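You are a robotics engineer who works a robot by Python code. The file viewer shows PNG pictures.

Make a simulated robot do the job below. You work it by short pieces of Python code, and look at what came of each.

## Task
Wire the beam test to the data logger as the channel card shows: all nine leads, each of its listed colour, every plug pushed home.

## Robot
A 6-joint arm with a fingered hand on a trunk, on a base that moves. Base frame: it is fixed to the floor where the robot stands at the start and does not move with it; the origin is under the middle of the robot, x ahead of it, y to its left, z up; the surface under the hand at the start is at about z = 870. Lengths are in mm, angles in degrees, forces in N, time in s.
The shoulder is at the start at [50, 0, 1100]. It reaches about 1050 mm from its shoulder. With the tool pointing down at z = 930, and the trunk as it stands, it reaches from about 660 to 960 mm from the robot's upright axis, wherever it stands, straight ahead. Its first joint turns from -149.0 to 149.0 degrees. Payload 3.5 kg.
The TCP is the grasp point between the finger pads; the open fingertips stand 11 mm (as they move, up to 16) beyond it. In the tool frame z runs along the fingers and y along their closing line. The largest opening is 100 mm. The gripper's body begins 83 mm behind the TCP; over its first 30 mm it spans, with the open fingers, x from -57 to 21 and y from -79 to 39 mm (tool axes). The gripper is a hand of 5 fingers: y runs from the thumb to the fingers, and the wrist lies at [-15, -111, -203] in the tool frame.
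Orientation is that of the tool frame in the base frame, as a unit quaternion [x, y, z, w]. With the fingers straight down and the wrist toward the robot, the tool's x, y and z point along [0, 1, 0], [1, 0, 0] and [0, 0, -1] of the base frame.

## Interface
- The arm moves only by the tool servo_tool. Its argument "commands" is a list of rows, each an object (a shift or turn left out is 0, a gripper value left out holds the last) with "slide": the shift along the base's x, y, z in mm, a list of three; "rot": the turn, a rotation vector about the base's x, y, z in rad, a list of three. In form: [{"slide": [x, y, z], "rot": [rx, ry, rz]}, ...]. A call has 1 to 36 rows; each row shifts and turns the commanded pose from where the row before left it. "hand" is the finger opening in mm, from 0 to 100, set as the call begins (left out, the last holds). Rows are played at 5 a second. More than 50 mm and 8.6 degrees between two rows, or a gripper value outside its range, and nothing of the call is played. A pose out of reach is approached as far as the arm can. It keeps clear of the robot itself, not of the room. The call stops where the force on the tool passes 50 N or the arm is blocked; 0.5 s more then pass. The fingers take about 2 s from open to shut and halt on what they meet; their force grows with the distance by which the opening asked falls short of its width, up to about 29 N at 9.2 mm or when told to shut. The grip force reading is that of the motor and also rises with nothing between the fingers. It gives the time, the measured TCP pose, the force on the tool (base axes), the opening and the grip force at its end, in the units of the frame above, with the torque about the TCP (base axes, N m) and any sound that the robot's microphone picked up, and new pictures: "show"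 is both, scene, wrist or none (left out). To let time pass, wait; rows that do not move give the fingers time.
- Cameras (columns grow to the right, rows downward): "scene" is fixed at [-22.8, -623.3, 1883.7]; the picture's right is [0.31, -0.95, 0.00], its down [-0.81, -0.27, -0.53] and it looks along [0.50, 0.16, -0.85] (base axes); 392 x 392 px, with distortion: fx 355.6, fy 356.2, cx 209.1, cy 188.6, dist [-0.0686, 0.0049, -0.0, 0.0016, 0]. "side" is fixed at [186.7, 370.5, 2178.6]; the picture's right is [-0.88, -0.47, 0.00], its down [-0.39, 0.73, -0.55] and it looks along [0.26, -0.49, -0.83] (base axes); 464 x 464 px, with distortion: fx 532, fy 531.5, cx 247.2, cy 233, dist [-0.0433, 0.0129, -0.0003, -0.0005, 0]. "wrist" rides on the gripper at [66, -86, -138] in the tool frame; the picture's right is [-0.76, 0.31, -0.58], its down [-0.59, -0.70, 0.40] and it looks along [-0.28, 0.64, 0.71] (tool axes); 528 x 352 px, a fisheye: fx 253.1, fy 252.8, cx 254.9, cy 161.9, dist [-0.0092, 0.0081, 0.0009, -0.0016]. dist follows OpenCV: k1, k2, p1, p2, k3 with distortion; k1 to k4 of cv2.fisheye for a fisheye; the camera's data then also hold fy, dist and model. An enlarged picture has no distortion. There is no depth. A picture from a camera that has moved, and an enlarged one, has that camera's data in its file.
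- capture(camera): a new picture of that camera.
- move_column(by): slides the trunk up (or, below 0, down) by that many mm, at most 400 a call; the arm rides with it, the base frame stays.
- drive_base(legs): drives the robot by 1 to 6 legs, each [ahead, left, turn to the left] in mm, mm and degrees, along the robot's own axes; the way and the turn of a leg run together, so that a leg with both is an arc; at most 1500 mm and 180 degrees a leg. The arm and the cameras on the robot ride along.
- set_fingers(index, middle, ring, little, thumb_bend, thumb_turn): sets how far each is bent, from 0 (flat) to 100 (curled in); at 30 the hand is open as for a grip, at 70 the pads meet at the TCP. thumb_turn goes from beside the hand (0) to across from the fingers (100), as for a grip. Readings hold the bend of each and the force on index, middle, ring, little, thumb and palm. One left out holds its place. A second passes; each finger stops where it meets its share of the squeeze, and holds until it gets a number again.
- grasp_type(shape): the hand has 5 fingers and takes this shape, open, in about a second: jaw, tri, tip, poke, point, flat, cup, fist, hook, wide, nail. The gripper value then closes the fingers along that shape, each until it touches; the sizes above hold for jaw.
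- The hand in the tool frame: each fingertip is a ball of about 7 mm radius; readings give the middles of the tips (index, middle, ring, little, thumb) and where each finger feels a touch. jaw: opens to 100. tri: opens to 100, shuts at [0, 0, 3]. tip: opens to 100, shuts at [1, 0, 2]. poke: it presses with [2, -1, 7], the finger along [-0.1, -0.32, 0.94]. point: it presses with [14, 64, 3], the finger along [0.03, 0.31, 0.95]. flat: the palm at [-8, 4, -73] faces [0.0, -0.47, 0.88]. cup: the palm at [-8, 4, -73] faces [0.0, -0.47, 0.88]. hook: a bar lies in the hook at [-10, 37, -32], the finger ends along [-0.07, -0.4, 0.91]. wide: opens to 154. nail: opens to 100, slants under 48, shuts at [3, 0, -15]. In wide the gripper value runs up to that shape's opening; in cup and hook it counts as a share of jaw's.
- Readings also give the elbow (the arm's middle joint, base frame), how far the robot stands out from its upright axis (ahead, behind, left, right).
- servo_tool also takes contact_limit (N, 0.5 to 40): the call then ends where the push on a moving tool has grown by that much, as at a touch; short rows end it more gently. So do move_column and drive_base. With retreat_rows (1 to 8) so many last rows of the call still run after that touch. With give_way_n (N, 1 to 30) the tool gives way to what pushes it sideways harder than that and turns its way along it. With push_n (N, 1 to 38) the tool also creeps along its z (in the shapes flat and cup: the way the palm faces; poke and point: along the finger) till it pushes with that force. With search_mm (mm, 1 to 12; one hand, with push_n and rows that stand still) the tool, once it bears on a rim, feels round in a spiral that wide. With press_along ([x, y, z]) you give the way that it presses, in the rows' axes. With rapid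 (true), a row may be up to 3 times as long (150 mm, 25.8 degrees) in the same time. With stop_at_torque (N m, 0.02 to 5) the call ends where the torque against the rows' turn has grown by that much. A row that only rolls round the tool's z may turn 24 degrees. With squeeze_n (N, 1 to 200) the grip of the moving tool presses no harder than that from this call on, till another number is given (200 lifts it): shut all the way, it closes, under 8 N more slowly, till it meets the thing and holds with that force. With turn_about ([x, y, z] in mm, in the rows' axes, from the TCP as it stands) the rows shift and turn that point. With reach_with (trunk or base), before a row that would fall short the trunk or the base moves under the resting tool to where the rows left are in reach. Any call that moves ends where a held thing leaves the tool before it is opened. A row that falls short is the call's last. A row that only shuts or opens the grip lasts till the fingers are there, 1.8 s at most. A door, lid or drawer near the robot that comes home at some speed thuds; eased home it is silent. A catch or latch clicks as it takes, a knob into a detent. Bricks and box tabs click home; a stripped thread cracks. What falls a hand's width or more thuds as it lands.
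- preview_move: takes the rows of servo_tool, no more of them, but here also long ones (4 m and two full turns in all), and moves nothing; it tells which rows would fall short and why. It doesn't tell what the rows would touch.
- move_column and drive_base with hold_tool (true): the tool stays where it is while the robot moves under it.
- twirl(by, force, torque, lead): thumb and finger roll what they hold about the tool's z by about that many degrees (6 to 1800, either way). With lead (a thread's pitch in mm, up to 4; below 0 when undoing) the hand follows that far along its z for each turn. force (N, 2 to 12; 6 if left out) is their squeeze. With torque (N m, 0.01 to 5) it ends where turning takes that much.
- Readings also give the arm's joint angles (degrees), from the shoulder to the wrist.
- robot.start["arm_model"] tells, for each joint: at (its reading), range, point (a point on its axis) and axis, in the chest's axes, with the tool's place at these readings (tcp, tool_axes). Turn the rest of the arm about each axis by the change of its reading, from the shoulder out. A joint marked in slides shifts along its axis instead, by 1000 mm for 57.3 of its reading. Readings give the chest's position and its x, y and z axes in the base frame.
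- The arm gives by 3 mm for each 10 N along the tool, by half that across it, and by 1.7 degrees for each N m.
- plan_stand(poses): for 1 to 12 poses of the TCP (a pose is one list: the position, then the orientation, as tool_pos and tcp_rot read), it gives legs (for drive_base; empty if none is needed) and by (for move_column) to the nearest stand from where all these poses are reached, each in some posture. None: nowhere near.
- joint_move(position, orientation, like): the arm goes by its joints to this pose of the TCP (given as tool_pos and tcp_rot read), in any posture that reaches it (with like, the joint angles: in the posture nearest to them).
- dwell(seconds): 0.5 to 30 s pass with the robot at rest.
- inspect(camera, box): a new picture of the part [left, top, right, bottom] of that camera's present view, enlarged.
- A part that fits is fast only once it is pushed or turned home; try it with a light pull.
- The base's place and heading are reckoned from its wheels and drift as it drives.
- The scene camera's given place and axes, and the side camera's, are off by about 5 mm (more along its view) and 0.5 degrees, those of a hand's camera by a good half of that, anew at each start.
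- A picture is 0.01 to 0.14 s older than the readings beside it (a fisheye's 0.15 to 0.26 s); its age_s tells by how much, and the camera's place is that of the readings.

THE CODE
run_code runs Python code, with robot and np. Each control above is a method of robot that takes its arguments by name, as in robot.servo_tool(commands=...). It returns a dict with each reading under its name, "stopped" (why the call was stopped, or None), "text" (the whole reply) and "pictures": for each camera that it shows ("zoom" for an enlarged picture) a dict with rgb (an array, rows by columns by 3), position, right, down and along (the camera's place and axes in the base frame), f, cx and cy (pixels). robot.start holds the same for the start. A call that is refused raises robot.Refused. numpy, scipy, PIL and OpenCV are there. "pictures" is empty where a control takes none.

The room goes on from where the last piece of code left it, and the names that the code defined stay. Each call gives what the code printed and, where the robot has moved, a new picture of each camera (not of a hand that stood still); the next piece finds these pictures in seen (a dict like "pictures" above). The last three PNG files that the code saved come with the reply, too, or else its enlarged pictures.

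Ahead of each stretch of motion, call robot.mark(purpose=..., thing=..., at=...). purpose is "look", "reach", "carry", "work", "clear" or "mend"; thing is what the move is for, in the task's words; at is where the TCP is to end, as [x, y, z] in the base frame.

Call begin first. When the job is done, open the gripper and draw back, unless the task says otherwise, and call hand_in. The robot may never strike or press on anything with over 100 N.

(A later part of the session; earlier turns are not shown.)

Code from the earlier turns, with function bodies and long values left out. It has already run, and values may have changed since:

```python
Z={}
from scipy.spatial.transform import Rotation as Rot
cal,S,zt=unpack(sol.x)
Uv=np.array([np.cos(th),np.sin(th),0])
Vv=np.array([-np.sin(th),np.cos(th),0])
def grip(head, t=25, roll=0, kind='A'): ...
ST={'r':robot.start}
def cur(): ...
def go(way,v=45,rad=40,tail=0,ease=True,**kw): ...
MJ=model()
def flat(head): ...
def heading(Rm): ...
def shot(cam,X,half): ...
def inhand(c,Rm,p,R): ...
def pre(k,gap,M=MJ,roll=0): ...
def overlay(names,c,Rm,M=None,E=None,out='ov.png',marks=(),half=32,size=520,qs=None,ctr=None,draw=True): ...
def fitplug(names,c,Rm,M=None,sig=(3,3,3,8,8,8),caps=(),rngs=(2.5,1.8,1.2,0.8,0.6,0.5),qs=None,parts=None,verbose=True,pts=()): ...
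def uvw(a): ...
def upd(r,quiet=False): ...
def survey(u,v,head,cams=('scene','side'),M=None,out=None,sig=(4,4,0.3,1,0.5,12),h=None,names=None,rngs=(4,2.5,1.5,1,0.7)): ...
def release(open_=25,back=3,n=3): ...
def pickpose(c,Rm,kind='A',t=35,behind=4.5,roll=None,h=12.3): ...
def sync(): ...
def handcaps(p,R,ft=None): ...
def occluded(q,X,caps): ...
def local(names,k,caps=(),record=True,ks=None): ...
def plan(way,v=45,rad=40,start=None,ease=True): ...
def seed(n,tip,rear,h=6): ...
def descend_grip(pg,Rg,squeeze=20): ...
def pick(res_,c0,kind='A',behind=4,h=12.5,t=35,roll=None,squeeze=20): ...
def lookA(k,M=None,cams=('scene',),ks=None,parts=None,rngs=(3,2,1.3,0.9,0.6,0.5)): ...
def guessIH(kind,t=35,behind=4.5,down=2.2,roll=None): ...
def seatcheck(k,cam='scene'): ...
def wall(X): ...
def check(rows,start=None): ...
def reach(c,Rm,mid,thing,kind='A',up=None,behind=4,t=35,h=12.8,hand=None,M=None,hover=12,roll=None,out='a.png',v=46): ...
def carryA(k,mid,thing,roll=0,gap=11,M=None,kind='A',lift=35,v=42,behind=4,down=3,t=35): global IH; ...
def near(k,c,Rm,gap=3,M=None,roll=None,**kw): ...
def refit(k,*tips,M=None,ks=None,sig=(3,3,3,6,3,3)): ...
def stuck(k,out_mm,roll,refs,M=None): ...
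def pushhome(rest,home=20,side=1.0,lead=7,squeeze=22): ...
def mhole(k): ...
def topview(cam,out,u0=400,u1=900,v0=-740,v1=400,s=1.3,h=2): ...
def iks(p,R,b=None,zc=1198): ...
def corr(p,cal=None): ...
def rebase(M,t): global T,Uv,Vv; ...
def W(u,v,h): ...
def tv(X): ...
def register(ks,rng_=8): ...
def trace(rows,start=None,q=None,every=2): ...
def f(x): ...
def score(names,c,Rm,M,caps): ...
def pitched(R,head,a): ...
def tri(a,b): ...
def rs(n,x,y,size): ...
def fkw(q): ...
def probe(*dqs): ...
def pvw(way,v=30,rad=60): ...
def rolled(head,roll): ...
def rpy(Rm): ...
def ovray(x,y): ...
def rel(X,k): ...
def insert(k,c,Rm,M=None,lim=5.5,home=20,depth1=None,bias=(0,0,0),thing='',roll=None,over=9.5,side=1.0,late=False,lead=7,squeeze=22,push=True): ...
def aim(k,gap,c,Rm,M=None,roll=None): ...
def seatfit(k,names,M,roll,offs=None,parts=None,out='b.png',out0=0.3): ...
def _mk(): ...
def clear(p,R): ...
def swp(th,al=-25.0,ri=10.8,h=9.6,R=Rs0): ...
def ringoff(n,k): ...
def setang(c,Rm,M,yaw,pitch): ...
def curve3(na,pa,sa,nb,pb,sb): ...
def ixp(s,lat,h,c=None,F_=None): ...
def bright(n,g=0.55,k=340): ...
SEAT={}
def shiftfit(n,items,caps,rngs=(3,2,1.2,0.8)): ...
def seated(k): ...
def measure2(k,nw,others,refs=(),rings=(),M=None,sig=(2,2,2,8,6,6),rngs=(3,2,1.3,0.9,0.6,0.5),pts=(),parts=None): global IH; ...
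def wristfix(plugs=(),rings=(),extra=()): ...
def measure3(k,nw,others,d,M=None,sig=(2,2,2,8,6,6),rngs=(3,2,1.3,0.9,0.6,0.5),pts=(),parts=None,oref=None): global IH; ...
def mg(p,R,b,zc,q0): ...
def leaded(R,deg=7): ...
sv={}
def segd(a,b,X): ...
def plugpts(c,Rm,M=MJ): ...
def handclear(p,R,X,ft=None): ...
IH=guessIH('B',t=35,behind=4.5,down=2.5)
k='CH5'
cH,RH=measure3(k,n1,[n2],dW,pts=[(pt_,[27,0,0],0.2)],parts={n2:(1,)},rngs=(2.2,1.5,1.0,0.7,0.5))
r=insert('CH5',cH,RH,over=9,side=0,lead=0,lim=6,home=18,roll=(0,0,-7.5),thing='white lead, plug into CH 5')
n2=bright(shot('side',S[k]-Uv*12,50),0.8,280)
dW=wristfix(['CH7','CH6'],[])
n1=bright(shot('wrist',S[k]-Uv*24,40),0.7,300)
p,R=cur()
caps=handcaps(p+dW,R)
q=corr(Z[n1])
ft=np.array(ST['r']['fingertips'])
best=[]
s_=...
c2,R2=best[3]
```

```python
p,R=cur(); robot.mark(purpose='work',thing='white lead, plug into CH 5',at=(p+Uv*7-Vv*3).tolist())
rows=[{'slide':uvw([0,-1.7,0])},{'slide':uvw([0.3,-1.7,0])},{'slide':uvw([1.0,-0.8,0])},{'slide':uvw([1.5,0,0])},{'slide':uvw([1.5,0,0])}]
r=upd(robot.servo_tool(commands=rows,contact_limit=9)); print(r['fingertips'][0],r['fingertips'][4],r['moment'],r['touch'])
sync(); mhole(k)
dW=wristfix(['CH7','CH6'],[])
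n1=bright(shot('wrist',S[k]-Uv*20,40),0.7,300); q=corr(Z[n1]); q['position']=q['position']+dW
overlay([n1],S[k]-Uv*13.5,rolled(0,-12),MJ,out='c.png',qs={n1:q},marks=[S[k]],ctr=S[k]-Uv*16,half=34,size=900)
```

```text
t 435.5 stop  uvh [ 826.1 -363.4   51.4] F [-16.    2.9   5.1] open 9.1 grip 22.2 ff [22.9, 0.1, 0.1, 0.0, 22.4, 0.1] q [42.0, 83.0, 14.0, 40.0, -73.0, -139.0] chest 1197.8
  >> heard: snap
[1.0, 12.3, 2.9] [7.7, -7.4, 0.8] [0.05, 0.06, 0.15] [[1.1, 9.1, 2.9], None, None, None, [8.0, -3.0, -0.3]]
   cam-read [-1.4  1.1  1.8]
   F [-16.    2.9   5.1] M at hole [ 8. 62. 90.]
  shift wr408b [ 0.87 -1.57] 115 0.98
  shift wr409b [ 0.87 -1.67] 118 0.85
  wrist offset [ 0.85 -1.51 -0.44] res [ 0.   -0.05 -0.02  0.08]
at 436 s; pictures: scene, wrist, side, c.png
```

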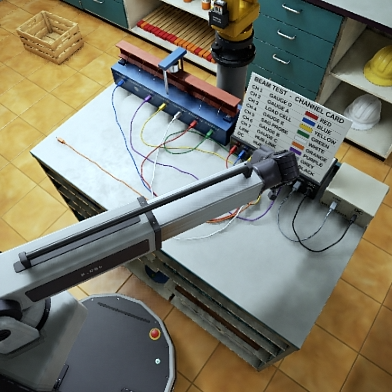

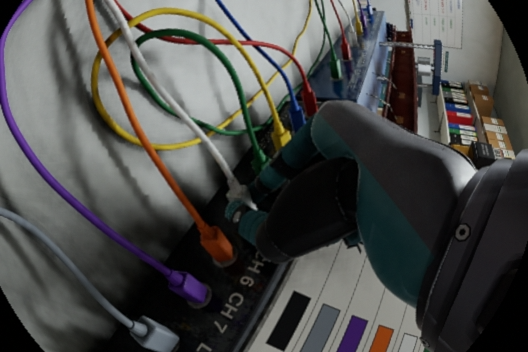

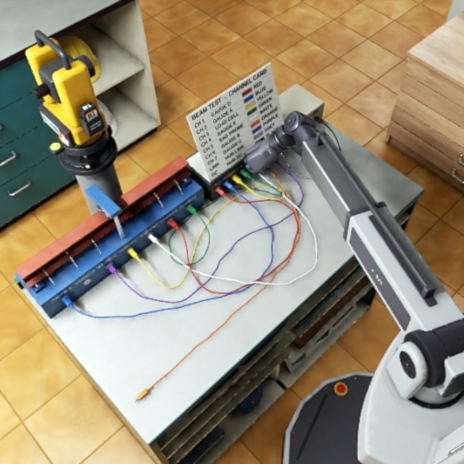

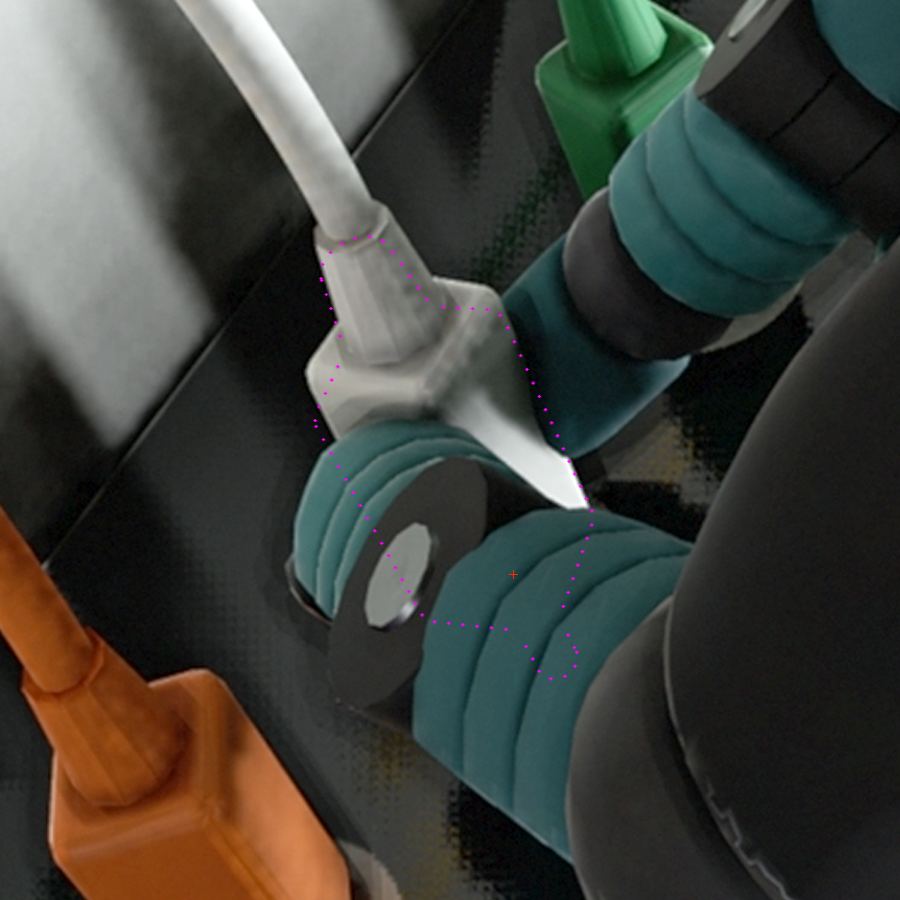

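```python
p,R=cur(); caps=handcaps(p+dW,R); best=[]
for dep in (13.5,15.5,17.5):
  for yw in (0,-3):
    Rm0=flat(yw)@Rot.from_euler('x',-8,degrees=True).as_matrix()
    c2,R2,_=fitplug([n1],S[k]-Rm0[:,0]*dep,Rm0,M=MJ,sig=(2.5,0.8,0.8,8,4,4),caps=caps,qs={n1:q},rngs=(2.5,2.0,1.5,1.1,0.8,0.6,0.5))
    s_=((S[k]-c2)@Uv)/(R2[:,0]@Uv)
    print(dep,yw,rel(c2,k),rpy(R2),'at face',rel(c2+R2[:,0]*s_,k)); best.append((c2,R2))
c2,R2=best[3]; ft=np.array(ST['r']['fingertips'])
for i in (0,4): print((R2.T@(p+dW+R@ft[i]-c2)).round(1))
overlay([n1],c2,R2,MJ,out='b.png',qs={n1:q},marks=[S[k]],ctr=S[k]-Uv*16,half=26,size=900)
print(handclear(p+dW,R,plugpts(*seated('CH4')[1:])),handclear(p+dW,R,plugpts(*seated('CH6')[1:])),clear(p,R))
```

```text
fit [67] med 0.3 dx [-2.09  0.42 -0.38] [ 0.5 -1.1 -4.5]
13.5 0 [-15.59   0.37  -0.44] [-4.3  1.7 -7.4] at face [-0.   -0.8   0.03]
  fit [66] med 0.33 dx [-1.36  0.27 -0.78] [ 4.4 -2.9 -2. ]
13.5 -3 [-14.83   0.94  -0.81] [-4.7  3.1 -3.6] at face [ 0.   -0.27 -0.01]
  fit [66] med 0.35 dx [-0.17  0.51 -0.28] [ 2.3 -1.2 -3.7]
15.5 0 [-15.67   0.47  -0.35] [-3.6  1.6 -5.6] at face [-0.   -0.51  0.09]
  fit [64] med 0.33 dx [ 0.41  0.1  -0.65] [ 3.4 -2.7 -1.7]
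15.5 -3 [-15.07   0.8   -0.65] [-4.4  2.8 -4.6] at face [ 0.   -0.37  0.09]
  fit [69] med 0.37 dx [ 1.5   0.29 -0.14] [ 1.1 -0.6 -3.3]
17.5 0 [-16.     0.27  -0.17] [-3.2  1.  -6.8] at face [ 0.   -0.63  0.1 ]
  fit [65] med 0.32 dx [ 2.37  0.1  -0.59] [ 4.3 -2.7 -1.8]
17.5 -3 [-15.11   0.81  -0.6 ] [-4.5  2.9 -3.7] at face [ 0.   -0.38  0.16]
[1.2 9.6 3.7]
[ -3.5 -10.8   4. ]
[4.5, 3.5, 13.0, 28.9, 40.1, 41.6, 56.9, 51.2, 51.5, 22.2, 22.2, 64.9] [29.7, 37.7, 54.0, 6.0, 4.1, 5.6, 29.4, 79.0, 78.8, 59.3, 59.3, 78.1] [124, 67, 32, 16, 31, 58, 73, 47, 139, 133, 126]
at 436 s; pictures: b.png
```

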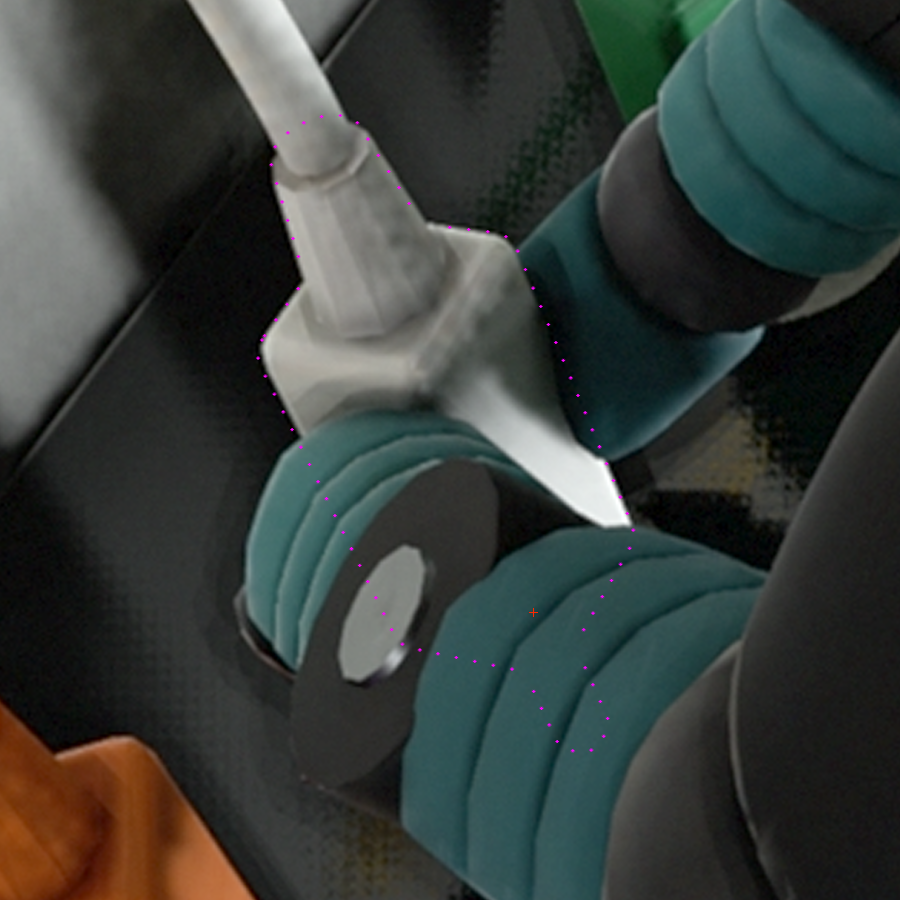

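```python
rows=[{'slide':uvw([0.3,-1.0,0.8])},{'slide':uvw([0.8,-0.9,0.7])},{'slide':uvw([1.2,0,0])}]
r=upd(robot.servo_tool(commands=rows,contact_limit=8)); print(r['fingertips'][0],r['fingertips'][4],r['moment'],r['touch'])
sync(); mhole(k)
dW=wristfix(['CH7','CH6'],[])
n1=bright(shot('wrist',S[k]-Uv*20,40),0.7,300); q=corr(Z[n1]); q['position']=q['position']+dW
p,R=cur(); caps=handcaps(p+dW,R)
for dep in (13.5,15.5):
    Rm0=flat(-2)@Rot.from_euler('x',-6,degrees=True).as_matrix()
    c2,R2,_=fitplug([n1],S[k]-Rm0[:,0]*dep,Rm0,M=MJ,sig=(2.5,0.8,0.8,8,4,4),caps=caps,qs={n1:q},rngs=(2.5,2.0,1.5,1.1,0.8,0.6,0.5))
    s_=((S[k]-c2)@Uv)/(R2[:,0]@Uv)
    print(dep,rel(c2,k),rpy(R2),'at face',rel(c2+R2[:,0]*s_,k))
overlay([n1],c2,R2,MJ,out='b.png',qs={n1:q},marks=[S[k]],ctr=S[k]-Uv*16,half=30,size=900)
```

```text
t 436.3 stop  uvh [ 825.8 -363.8   53.4] F [-19.3   5.2   0.5] open 9.6 grip 21.6 ff [25.5, 0.1, 0.0, 0.0, 20.6, 0.1] q [42.0, 84.0, 15.0, 40.0, -73.0, -139.0] chest 1197.7
[1.1, 12.8, 3.8] [7.7, -7.4, 0.8] [0.04, 0.1, 0.2] [[1.5, 10.6, 3.4], None, None, None, [6.9, -1.7, 0.2]]
   cam-read [-0.6  0.6  0.9]
   F [-19.3   5.2   0.5] M at hole [-36. -42.  90.]
  shift wr411b [ 0.52 -1.78] 117 0.74
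  shift wr412b [ 0.67 -2.18] 117 0.73
  wrist offset [ 1.81 -1.5  -0.64] res [ 0.02 -0.11 -0.03  0.15]
  fit [63] med 0.34 dx [ 0.37  0.47 -0.31] [ 3.  -1.9 -2. ]
13.5 [-13.11   0.9   -0.36] [-3.9  2.  -3. ] at face [0.   0.01 0.11]
  fit [64] med 0.34 dx [ 2.16  0.44 -0.25] [ 3.  -1.1 -1.3]
15.5 [-13.32   0.87  -0.3 ] [-3.2  1.2 -2.9] at face [-0.    0.14 -0.01]
at 436 s; pictures: scene, wrist, side, b.png
```

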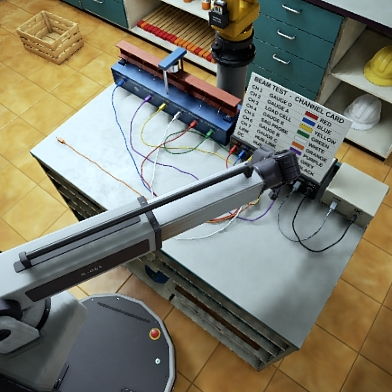

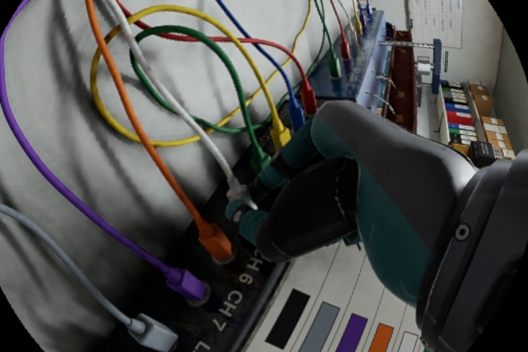

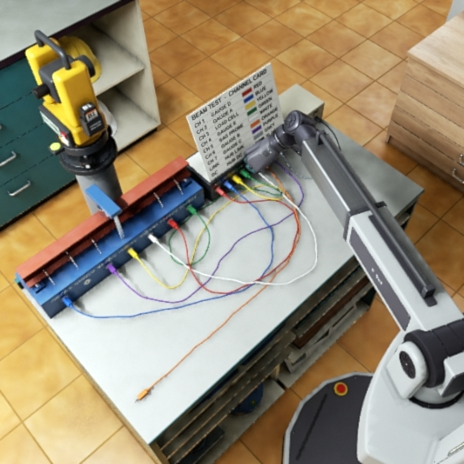

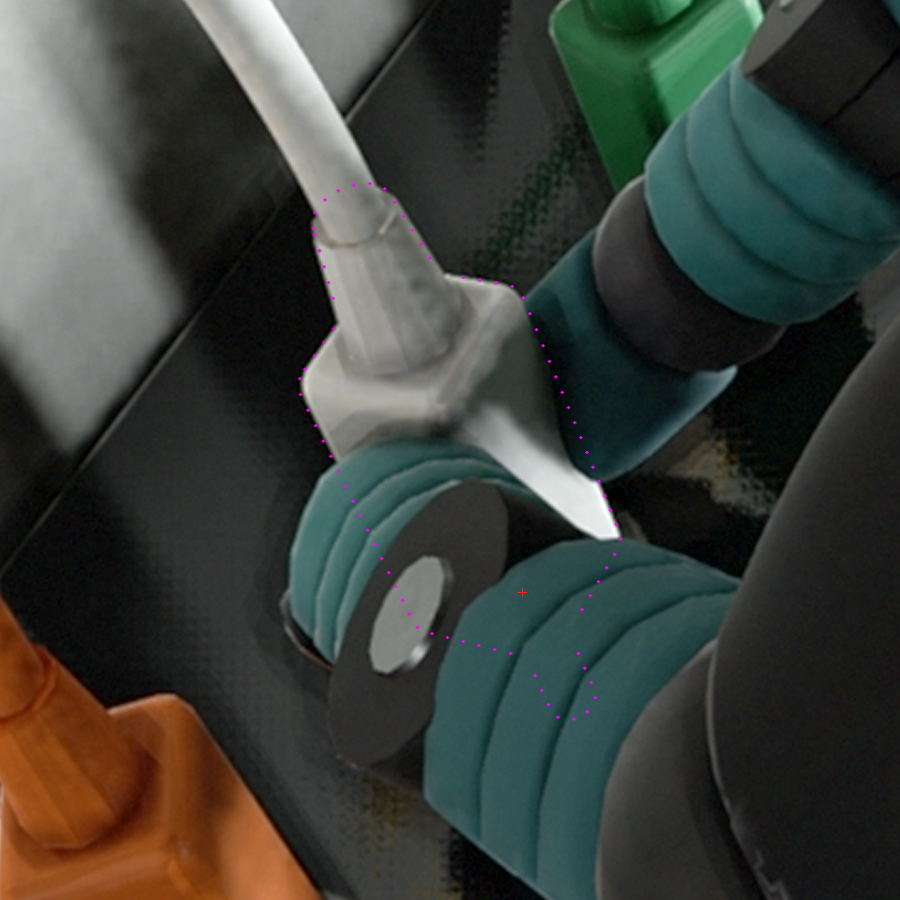

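```python
p,R=cur(); robot.mark(purpose='clear',thing='white lead, seated plug',at=(p+[0,0,45]).tolist())
r=upd(robot.servo_tool(commands=[{'slide':uvw([-6,2.5,0])},{'slide':[0,0,0]},{'slide':[0,0,0]}],hand=16)); SEAT['CH5']=(MJ,-4); sync()
print(r['fingertips'][0],r['fingertips'][4],r['touch'])
sv['orL']=survey(516,320,91,out='a.png'); cO,RO=sv['orL']
p,R=cur(); up=np.array(uvw([-18,5,48]))
for s in (0,0.2,0.4,0.7,1): print([min(handclear(p+dW+up*s,R,plugpts(*seated(k_)[1:]))) for k_ in ('CH4','CH5','CH6')])
pg,Rg=pickpose(cO,RO,'A',behind=4,h=12.5)
for dz in (0,12,30,57): print(dz,iks(pg+[0,0,dz],Rg))
```

```text
t 437.4 stop  uvh [ 827.9 -365.2   51.6] F [ 0.4 -0.1 -0.8] open 19.5 grip 0.1 ff [0.2, 0.0, 0.0, 0.1, 0.3, 0.0] q [42.0, 83.0, 14.0, 40.0, -72.0, -139.0] chest 1196.5
   cam-read [-0.3  1.   1.7]
[1.3, 15.4, 3.3] [7.9, -10.4, 2.0] [None, None, None, None, [9.0, -2.2, 0.2]]
  fit [162, 207] med 0.29 dx [-0.31  0.04 -0.33] [-2.2 -0.2  0.1]
plug [516.  319.7   5.7] [91.1  0.2 -2.2]
[2.0, -1.2, 0.7]
[8.3, 1.5, 9.3]
[14.0, 9.8, 17.4]
[25.5, 23.4, 29.8]
[38.7, 37.9, 42.9]
0 [([-25.0, 72.0, 1.0, -5.0, -26.0, 58.0], 4.7)]
12 [([-25.0, 74.0, 1.0, -4.0, -27.0, 57.0], 4.0)]
30 [([-25.0, 76.0, 1.0, -4.0, -29.0, 57.0], 3.0)]
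57 [([-25.0, 79.0, 1.0, -4.0, -32.0, 57.0], 1.8)]
at 437 s; pictures: scene, wrist, side, a.png
```

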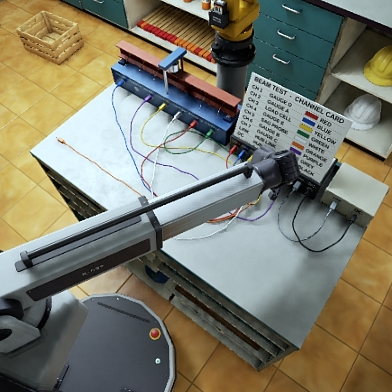

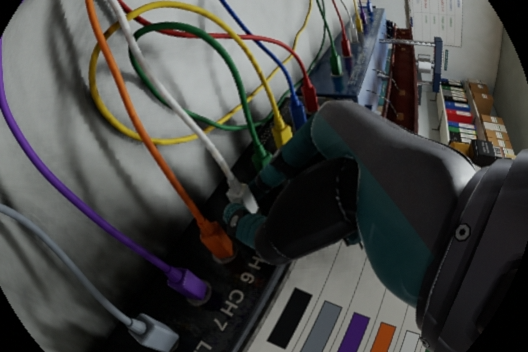

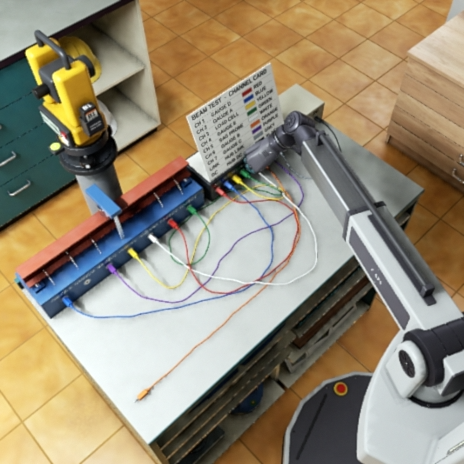

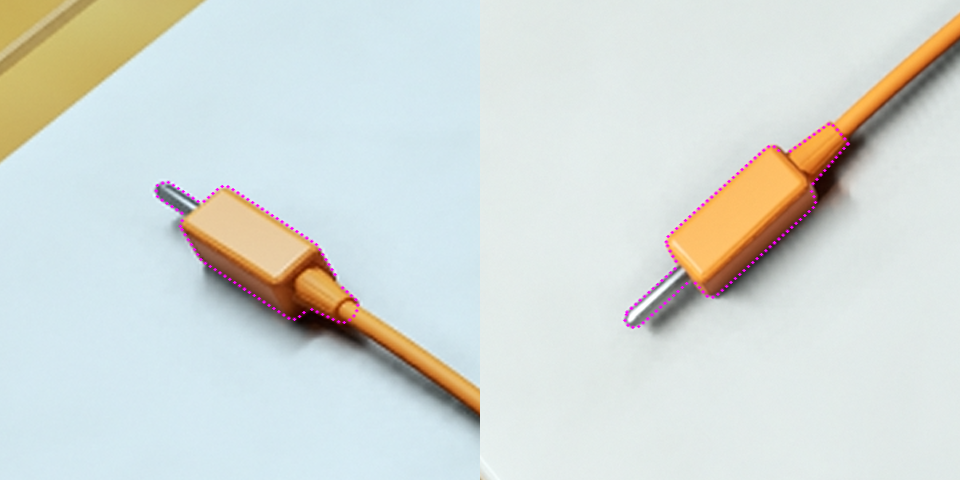

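```python
p,R=cur(); up=np.array(uvw([-9,3,40]))
mid=[(W(750,-220,140),grip(-32,16,0,'B')),(W(690,90,130),grip(108,18,0,'A')),(W(565,295,85),grip(93,34,3,'A'))]
way=[(p+up,R),(p+up+uvw([-14,12,25]),R)]+mid+[(pg+[0,0,40],Rg),(pg+[0,0,12],Rg)]
rows=plan(way,48,50); check(rows); trace(rows); pvw(way,v=46)
```

```text
check margin (3.1, 21, [-24.0, 77.0, 1.0, -3.0, -30.0, 55.0]) clear (19.5, 0, 3)
0 [ 825. -363.   65.] [42.4, 84.6, 14.1, 39.9, -73.0, -138.2] 17.1
2 [ 803. -341.  116.] [41.5, 88.6, 12.3, 39.1, -75.6, -134.8] 23.6
4 [ 784. -301.  126.] [38.7, 89.6, 10.5, 37.7, -72.7, -116.7] 29.6
6 [ 763. -250.  135.] [34.8, 90.6, 8.6, 35.2, -69.4, -96.6] 30.1
8 [ 743. -183.  139.] [29.3, 91.1, 6.9, 32.1, -66.3, -75.3] 24.2
10 [726. -93. 136.] [21.8, 90.7, 5.6, 29.4, -62.4, -53.3] 19.7
12 [708.  -3. 133.] [13.8, 90.0, 4.9, 26.0, -58.3, -30.6] 16.9
14 [687.  84. 129.] [5.7, 89.0, 4.4, 22.0, -54.0, -7.1] 15.2
16 [645. 164. 114.] [-2.8, 86.5, 3.0, 18.4, -47.2, 8.9] 10.5
18 [598. 241.  97.] [-12.0, 83.6, 2.1, 12.1, -40.0, 27.8] 7.3
20 [544. 302.  71.] [-21.1, 79.6, 1.4, 1.9, -33.2, 48.6] 4.9
22 [515. 313.  37.] [-24.5, 75.2, 0.9, -4.1, -28.5, 57.2] 3.2
24 [515. 313.  25.] [-24.5, 73.9, 1.1, -4.3, -27.2, 57.4] 3.9
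   preview: every row is in reach
at 437 s; pictures: scene, wrist, side
```

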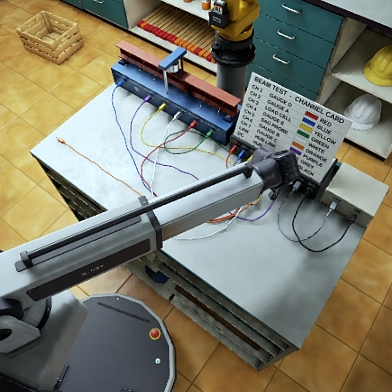

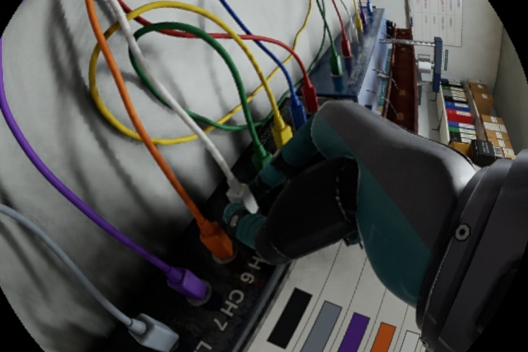

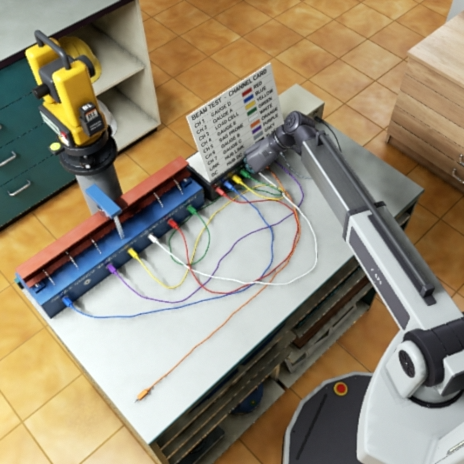

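```python
robot.mark(purpose='clear',thing='white lead, seated plug',at=(p+up).tolist())
r=upd(robot.servo_tool(commands=[{'slide':(up*s).tolist()} for s in (0.18,0.36,0.46)]))
if not r['stopped']:
    robot.mark(purpose='reach',thing='orange lead, loose plug (left end)',at=pg.tolist())
    r=go(way[1:],v=48,rad=50,tail=1,hand=23); sync(); print(r['fingertips'][0],r['fingertips'][4])
    n1=shot('wrist',cO,50)
    res=survey(*tv(cO)[:2],heading(RO)[0],names=[n1],out='a.png',rngs=(3,2,1.2,0.8,0.6))
    n1=shot('scene',S['CH5']-Uv*14,50); n2=shot('side',S['CH5']-Uv*14,50)
    seatfit('CH5',[n1,n2],MJ,-4)
```

```text
t 438.5 stop  uvh [ 817.2 -360.9   92.6] F [ 0.4  0.7 -0.3] open 12.5 grip 0.1 ff [0.0, 0.0, 0.0, 0.0, 0.1, 0.0] q [42.0, 87.0, 14.0, 40.0, -75.0, -137.0] chest 1196.5
t 444.7 stop  uvh [516.3 311.6  23.4] F [ 0.1 -0.6 -0.1] open 20.6 grip 0.0 ff [0.1, 0.0, 0.1, 0.0, 0.1, 0.1] q [-24.0, 74.0, 1.0, -4.0, -27.0, 56.0] chest 1198.3
   err [ 0.9 -1.6 -1.1] [-0.31  0.02  0.14]
   cam-read [ 1.1 -0.1  0.3]
[0.3, 18.6, 4.5] [-0.3, -19.2, 3.0]
  fit [126] med 0.28 dx [-2.19  0.76 -0.01] [-1.   0.  -0.3]
plug [515.2 317.5   6. ] [90.8 -0.  -1. ]
  fit [132, 136] med 0.24 dx [-0.29  0.19 -0.53] [ 1.8 -1.1 -0.6]
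CH5 gap 0.59 [-13.59   0.16  -0.55] [-0.5  1.1 -2.2]
at 445 s; pictures: scene, wrist, side, a.png, b.png
```

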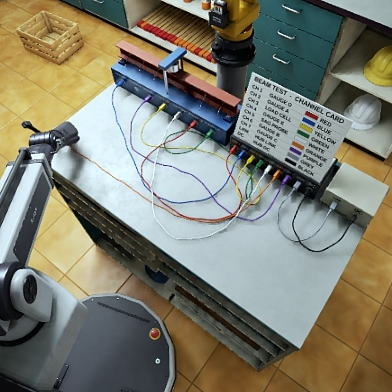

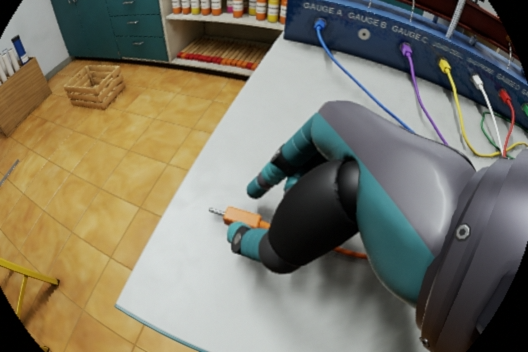

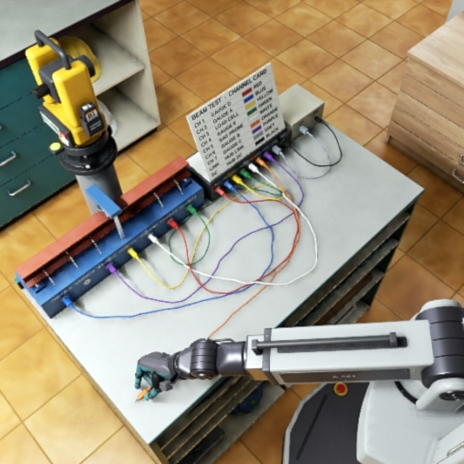

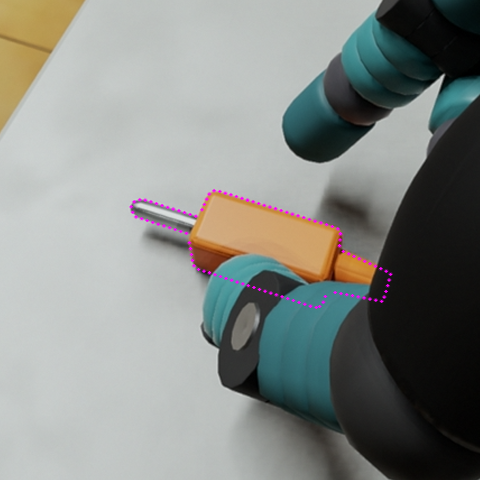

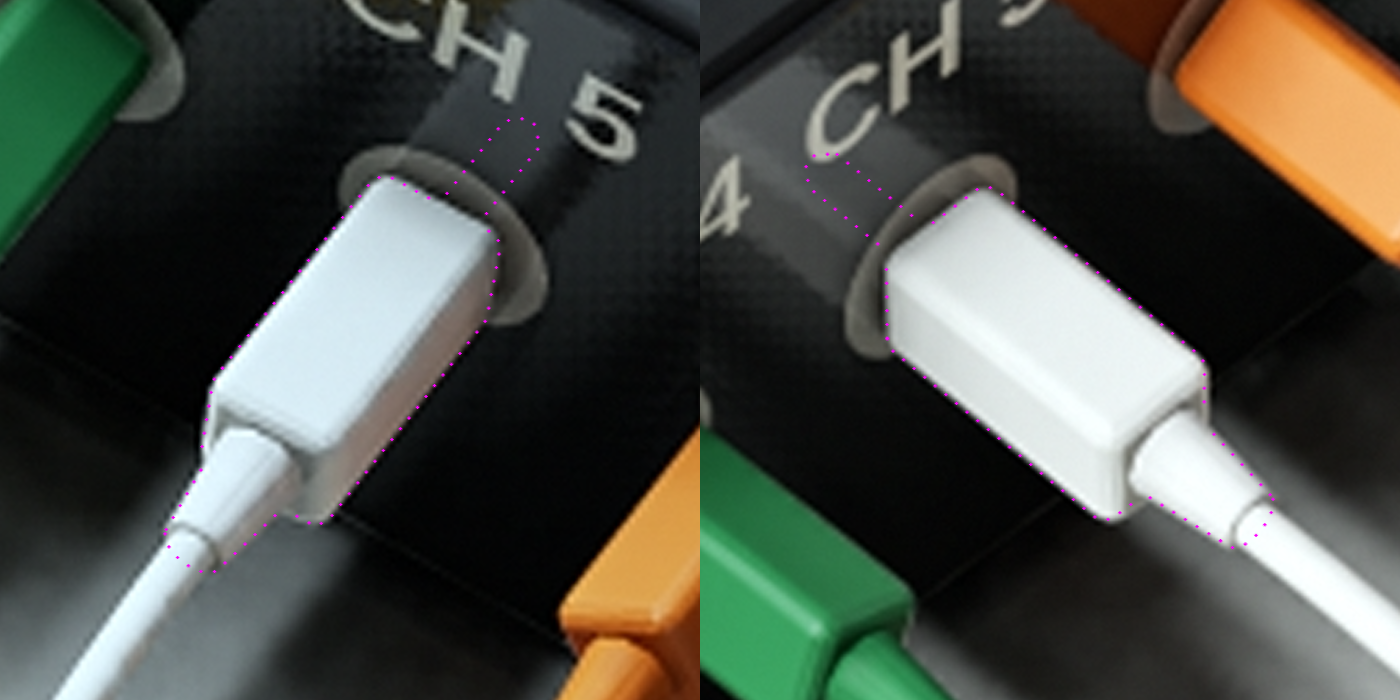

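```python
ok=pick(res,cO,'A',behind=4,h=11.8,squeeze=11); print(ok)
sync(); n1=shot('wrist',cO,45); p,R=cur(); caps=handcaps(p,R)
c2,R2,_=fitplug([n1],res[0],res[1],M=MJ,sig=(3,3,0.5,2,1,4),caps=caps,rngs=(2.5,1.8,1.2,0.8,0.6))
print(tv(c2),rpy(R2)); ft=np.array(ST['r']['fingertips'])
for i in (0,4): print((R2.T@(p+R@ft[i]-c2)).round(1))
overlay([n1],c2,R2,MJ,out='b.png',half=32,size=600)
topview('scene','t2.png',400,880,-520,380,1.8)
```

```text
t 445.6 stop  uvh [515.  313.1  12.9] F [ 0.5 -0.4  0.2] open 20.6 grip 0.0 ff [0.0, 0.1, 0.1, 0.0, 0.0, 0.0] q [-24.0, 72.0, 1.0, -4.0, -26.0, 58.0] chest 1198.3
   err [0.  1.5 1. ] [ 0.09  0.15 -0.1 ]
t 446.7 stop  uvh [514.8 313.2  13.2] F [-0.  -0.9 -0.7] open 11.7 grip 0.1 ff [0.1, 0.1, 0.0, 0.0, 0.1, 0.1] q [-24.0, 72.0, 1.0, -5.0, -26.0, 58.0] chest 1198.3
t 447.7 stop  uvh [514.8 313.2  13.2] F [-0.  -0.2 -1.1] open 7.3 grip 11.0 ff [9.4, 0.0, 0.0, 0.0, 9.5, 0.1] q [-24.0, 72.0, 1.0, -5.0, -26.0, 58.0] chest 1198.3
[[1.2, 7.3, 3.0], None, None, None, [1.1, -4.0, 2.9]] [1.8, 12.0, 3.3] [0.4, -10.0, 2.4]
True
   cam-read [-0.6 -1.3  0.7]
  fit [107] med 0.18 dx [-0.1  -1.01  0.07] [-1.1 -0.1  3.2]
[516.26 317.4    6.09] [94.  -0.  -2.1]
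[-2.6 -9.8  5.2]
[-3.  12.2  7.1]
at 448 s; pictures: scene, wrist, side, b.png, t2.png
```

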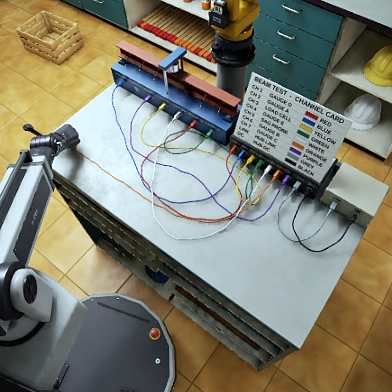

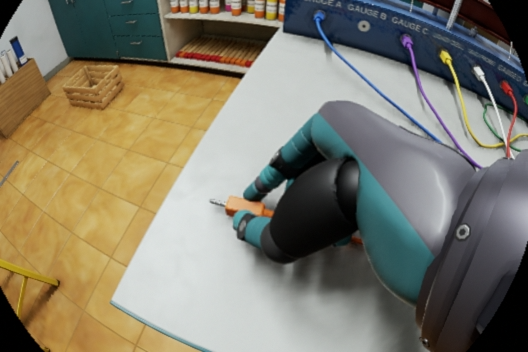

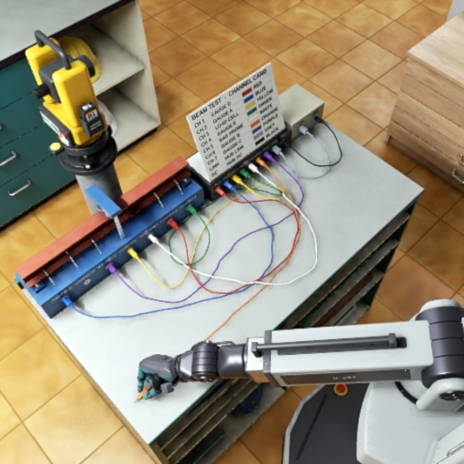

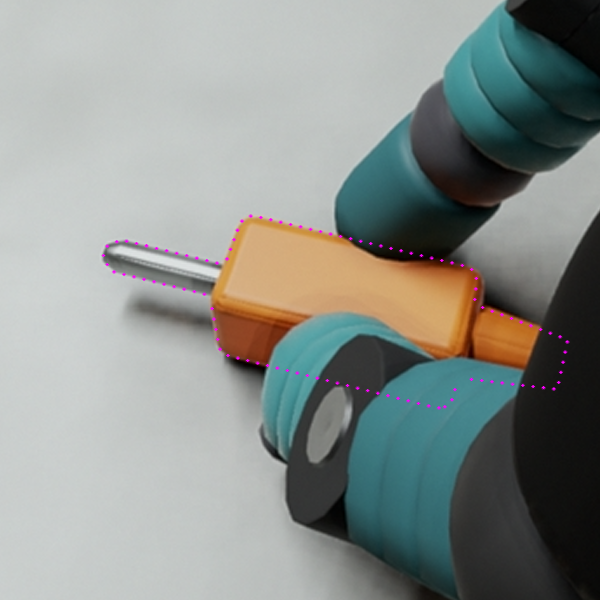

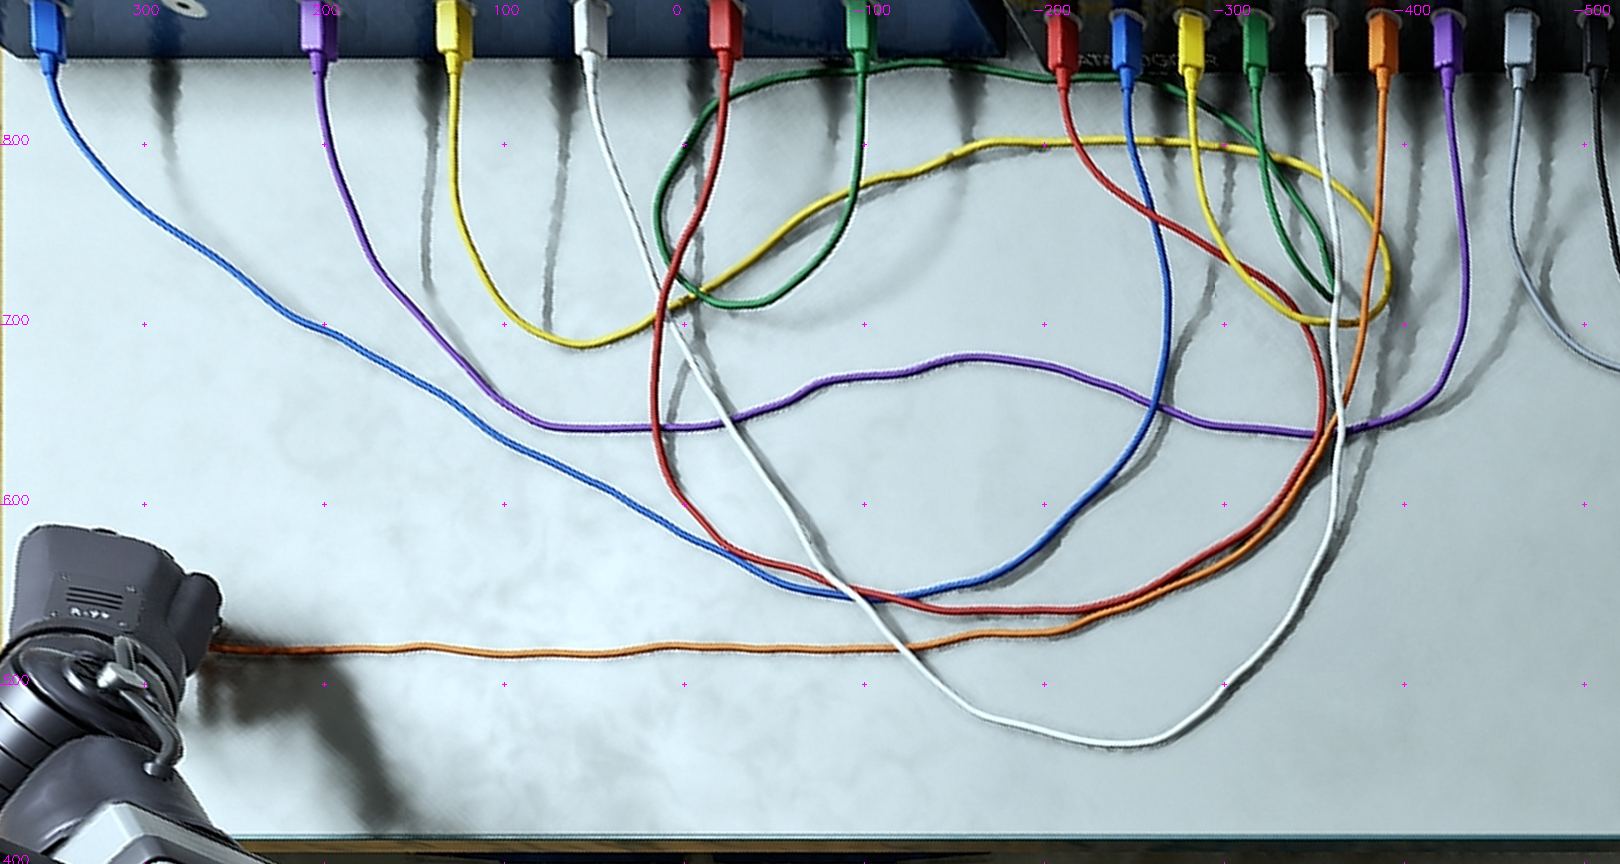

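```python
p,R=cur(); robot.mark(purpose='mend',thing='orange lead, loose plug (left end)',at=(p+uvw([0,-1.5,-2.5])).tolist())
rv=(flat(92)[:,0]*np.radians(-2.0)/2).tolist()
r=upd(robot.servo_tool(commands=[{'slide':[0,0,0]},{'slide':uvw([0,-0.7,-1.2]),'rot':rv},{'slide':uvw([0,-0.6,-1.2]),'rot':rv}],hand=17,contact_limit=2.5))
r=upd(robot.servo_tool(commands=[{'slide':[0,0,0]}],hand=0,squeeze_n=11))
ff=r['finger forces']
if min(ff[0],ff[4])<2.5: r=upd(robot.servo_tool(commands=[{'slide':[0,0,0]}]*2))
print(r['touch'],r['fingertips'][0],r['fingertips'][4]); sync()
n1=shot('wrist',cO,45); p,R=cur(); caps=handcaps(p,R)
c2,R2,_=fitplug([n1],c2,R2,M=MJ,sig=(3,3,0.5,2,1,4),caps=caps,rngs=(2.5,1.8,1.2,0.8,0.6))
print(tv(c2),rpy(R2)); ft=np.array(ST['r']['fingertips'])
for i in (0,4): print((R2.T@(p+R@ft[i]-c2)).round(1))
overlay([n1],c2,R2,MJ,out='b.png',half=32,size=600)
IH=inhand(c2,R2,p,R)
for roll in (15,22,28,35):
    pe,Re=pre('B',10,roll=roll); a=np.cross(Uv,Re[:,1]); a/=np.linalg.norm(a); Rh=Rot.from_rotvec(a*np.radians(6)).as_matrix()@Re
    way=[(p+uvw([8,-12,35]),R),(W(640,250,95),grip(52,35,roll*0.6)),(pe-Uv*20+[0,0,10],Re),(pe,Re),(pe+Uv*33,Rh)]
    print(roll); check(plan(way,42,50)); print(min(handclear(pe+Uv*27,Re,plugpts(*seated('C')[1:]))),min(handclear(pe+Uv*27,Re,plugpts(*seated('A')[1:]))))
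```

```text
t 449.9 stop stopped in row 3: the force on the tool changed by as much a uvh [513.9 310.4  11.7] F [-0.6  0.4  0.7] open 11.4 grip 10.9 ff [7.3, 0.0, 0.1, 0.0, 7.3, 0.0] q [-25.0, 72.0, 1.0, -7.0, -24.0, 60.0] chest 1198.2
t 450.6 stop  uvh [513.6 310.5  12.1] F [-1.2  0.8  2.8] open 10.3 grip 7.8 ff [3.9, 0.0, 0.1, 0.1, 5.8, 0.2] q [-25.0, 72.0, 1.0, -7.0, -24.0, 59.0] chest 1198.3
[[1.7, 6.5, 3.2], None, None, None, [-1.1, -7.2, 4.8]] [1.1, 11.8, 3.5] [1.2, -10.5, 2.1]
   cam-read [1.5 1.3 1.3]
  fit [112] med 0.2 dx [ 2.24 -0.77  0.17] [-0.9 -0.4 -1.3]
[516.86 319.68   6.28] [92.8  0.4 -3. ]
[-5.3 -9.9  4. ]
[-5.2 12.3  7.1]
15
   check margin (1.3, 19, [-16.0, 84.0, 19.0, -33.0, -80.0, 153.0]) clear (23.1, 19, 4)
26.6 38.3
22
   check margin (2.5, 1, [-23.0, 75.0, 1.0, -3.0, -27.0, 55.0]) clear (23.1, 20, 4)
21.7 42.2
28
   check margin (2.5, 1, [-23.0, 75.0, 1.0, -3.0, -27.0, 55.0]) clear (23.1, 20, 4)
18.1 45.7
35
   check margin (2.5, 1, [-23.0, 75.0, 1.0, -3.0, -27.0, 55.0]) clear (23.1, 20, 4)
14.6 49.6
at 451 s; pictures: scene, wrist, side, b.png
```

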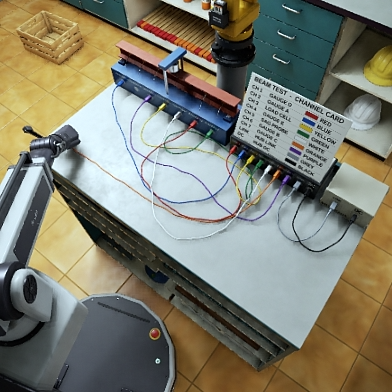

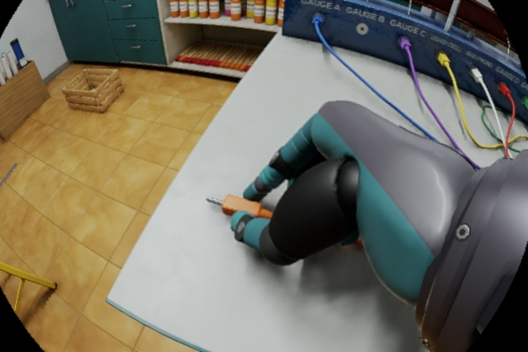

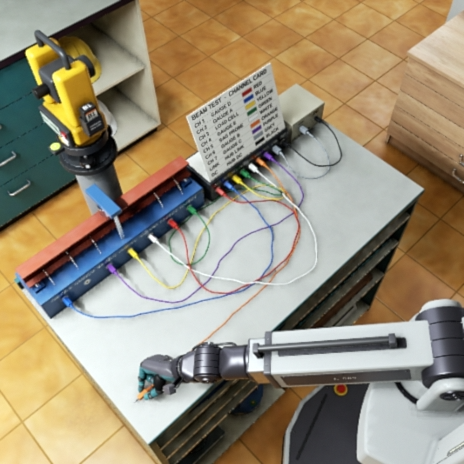

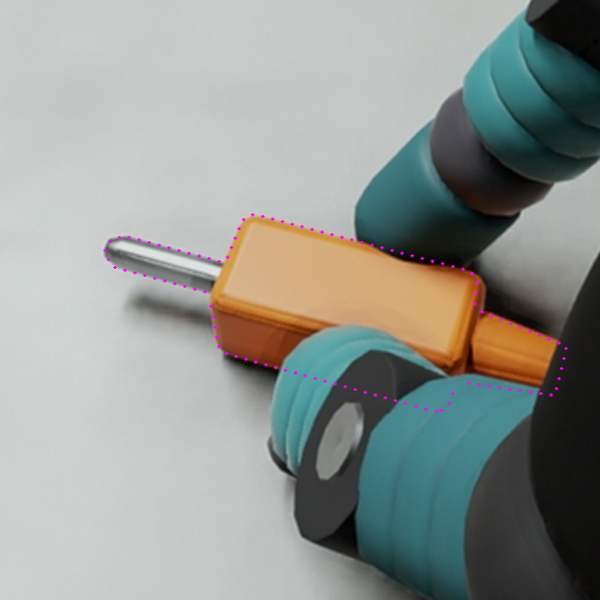

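```python
p,R=cur(); IH=guessIH('A',t=35,behind=5,down=3.5); pe,Re=pre('B',10,roll=27)
way=[(p+uvw([6,0,35]),R),(W(625,305,90),grip(62,35,14)),(W(745,285,100),grip(18,35,26)),(pe-Uv*20+[0,0,10],Re),(pe,Re)]
m,cl=check(plan(way+[(pe+Uv*28,Re)],40,50))
if pvw(way+[(pe+Uv*30,Re)]) and m>1 and cl>3:
    robot.mark(purpose='carry',thing='orange lead, plug to GAUGE B',at=pe.tolist())
    r=go(way,v=40,rad=50,tail=1); print(r.get('touch'),r['fingertips'][0],r['fingertips'][4])
    sync(); IH=guessIH('A',t=35,behind=5,down=3.5)
```

```text
check margin (3.7, 1, [-24.0, 75.0, 1.0, -5.0, -28.0, 57.0]) clear (23.7, 20, 4)
   preview: every row is in reach
t 455.0 stop  uvh [803.7 237.6  46.5] F [ 0.1 -0.3  0.1] open 8.9 grip 4.9 ff [4.7, 0.0, 0.0, 0.0, 4.6, 0.0] q [-15.0, 83.0, 15.0, -26.0, -68.0, 150.0] chest 1198.4
   err [ 0.4 -2.  -3.7] [ 0.05  0.07 -0.06]
[[0.8, 7.9, 3.1], None, None, None, [1.4, -3.8, 3.3]] [0.7, 12.9, 3.4] [-0.4, -10.1, 2.1]
   cam-read [-0.2  2.   0.6]
at 456 s; pictures: scene, wrist, side
```

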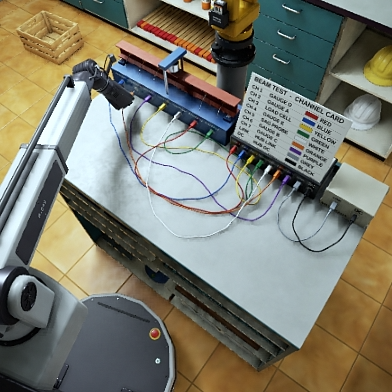

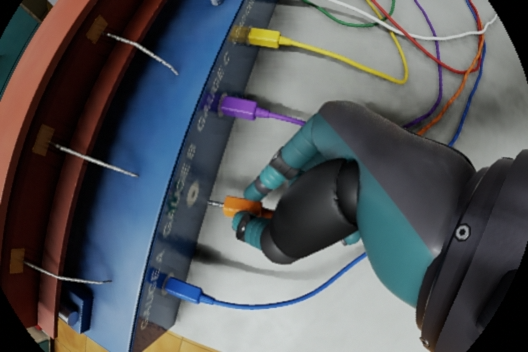

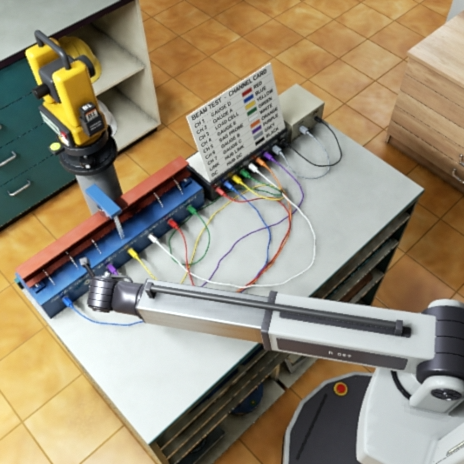

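```python
sync(); k='B'
dW=wristfix(['C','A'],['B'])
n2=bright(shot('side',S[k]-Uv*12,40),0.8,280); n3=bright(shot('scene',S[k]-Uv*12,50),0.8,280); n1=bright(shot('wrist',S[k]-Uv*22,42),0.8,280)
cH,RH=measure3(k,n1,[n2,n3],dW)
```

```text
cam-read [-0.3  2.   0.7]
  shift wr421b [-0.22 -0.01] 150 0.57
  shift wr422b [0.02 0.14] 153 1.12
  ring B [-0.19  0.35] 72
  wrist offset [-0.06 -0.18 -0.04] res [ 0.1   0.15 -0.16  0.04  0.06 -0.19]
  ring si424b B [0.17 0.15] dr 0.28 72 0.51
  ring sc425b B [0.19 0.16] dr 0.28 72 0.11
  fit [120, 14, 65] med 0.3 dx [ 0.29 -0.6  -1.5 ] [-2.5  3.2  5.5]
tip - socket [-10.62   2.63  -5.65] yaw/pitch/roll [ 6.4 -0.4 24.7] in hand [1.6 2.3 9.8]
at 456 s; pictures: b.png
```

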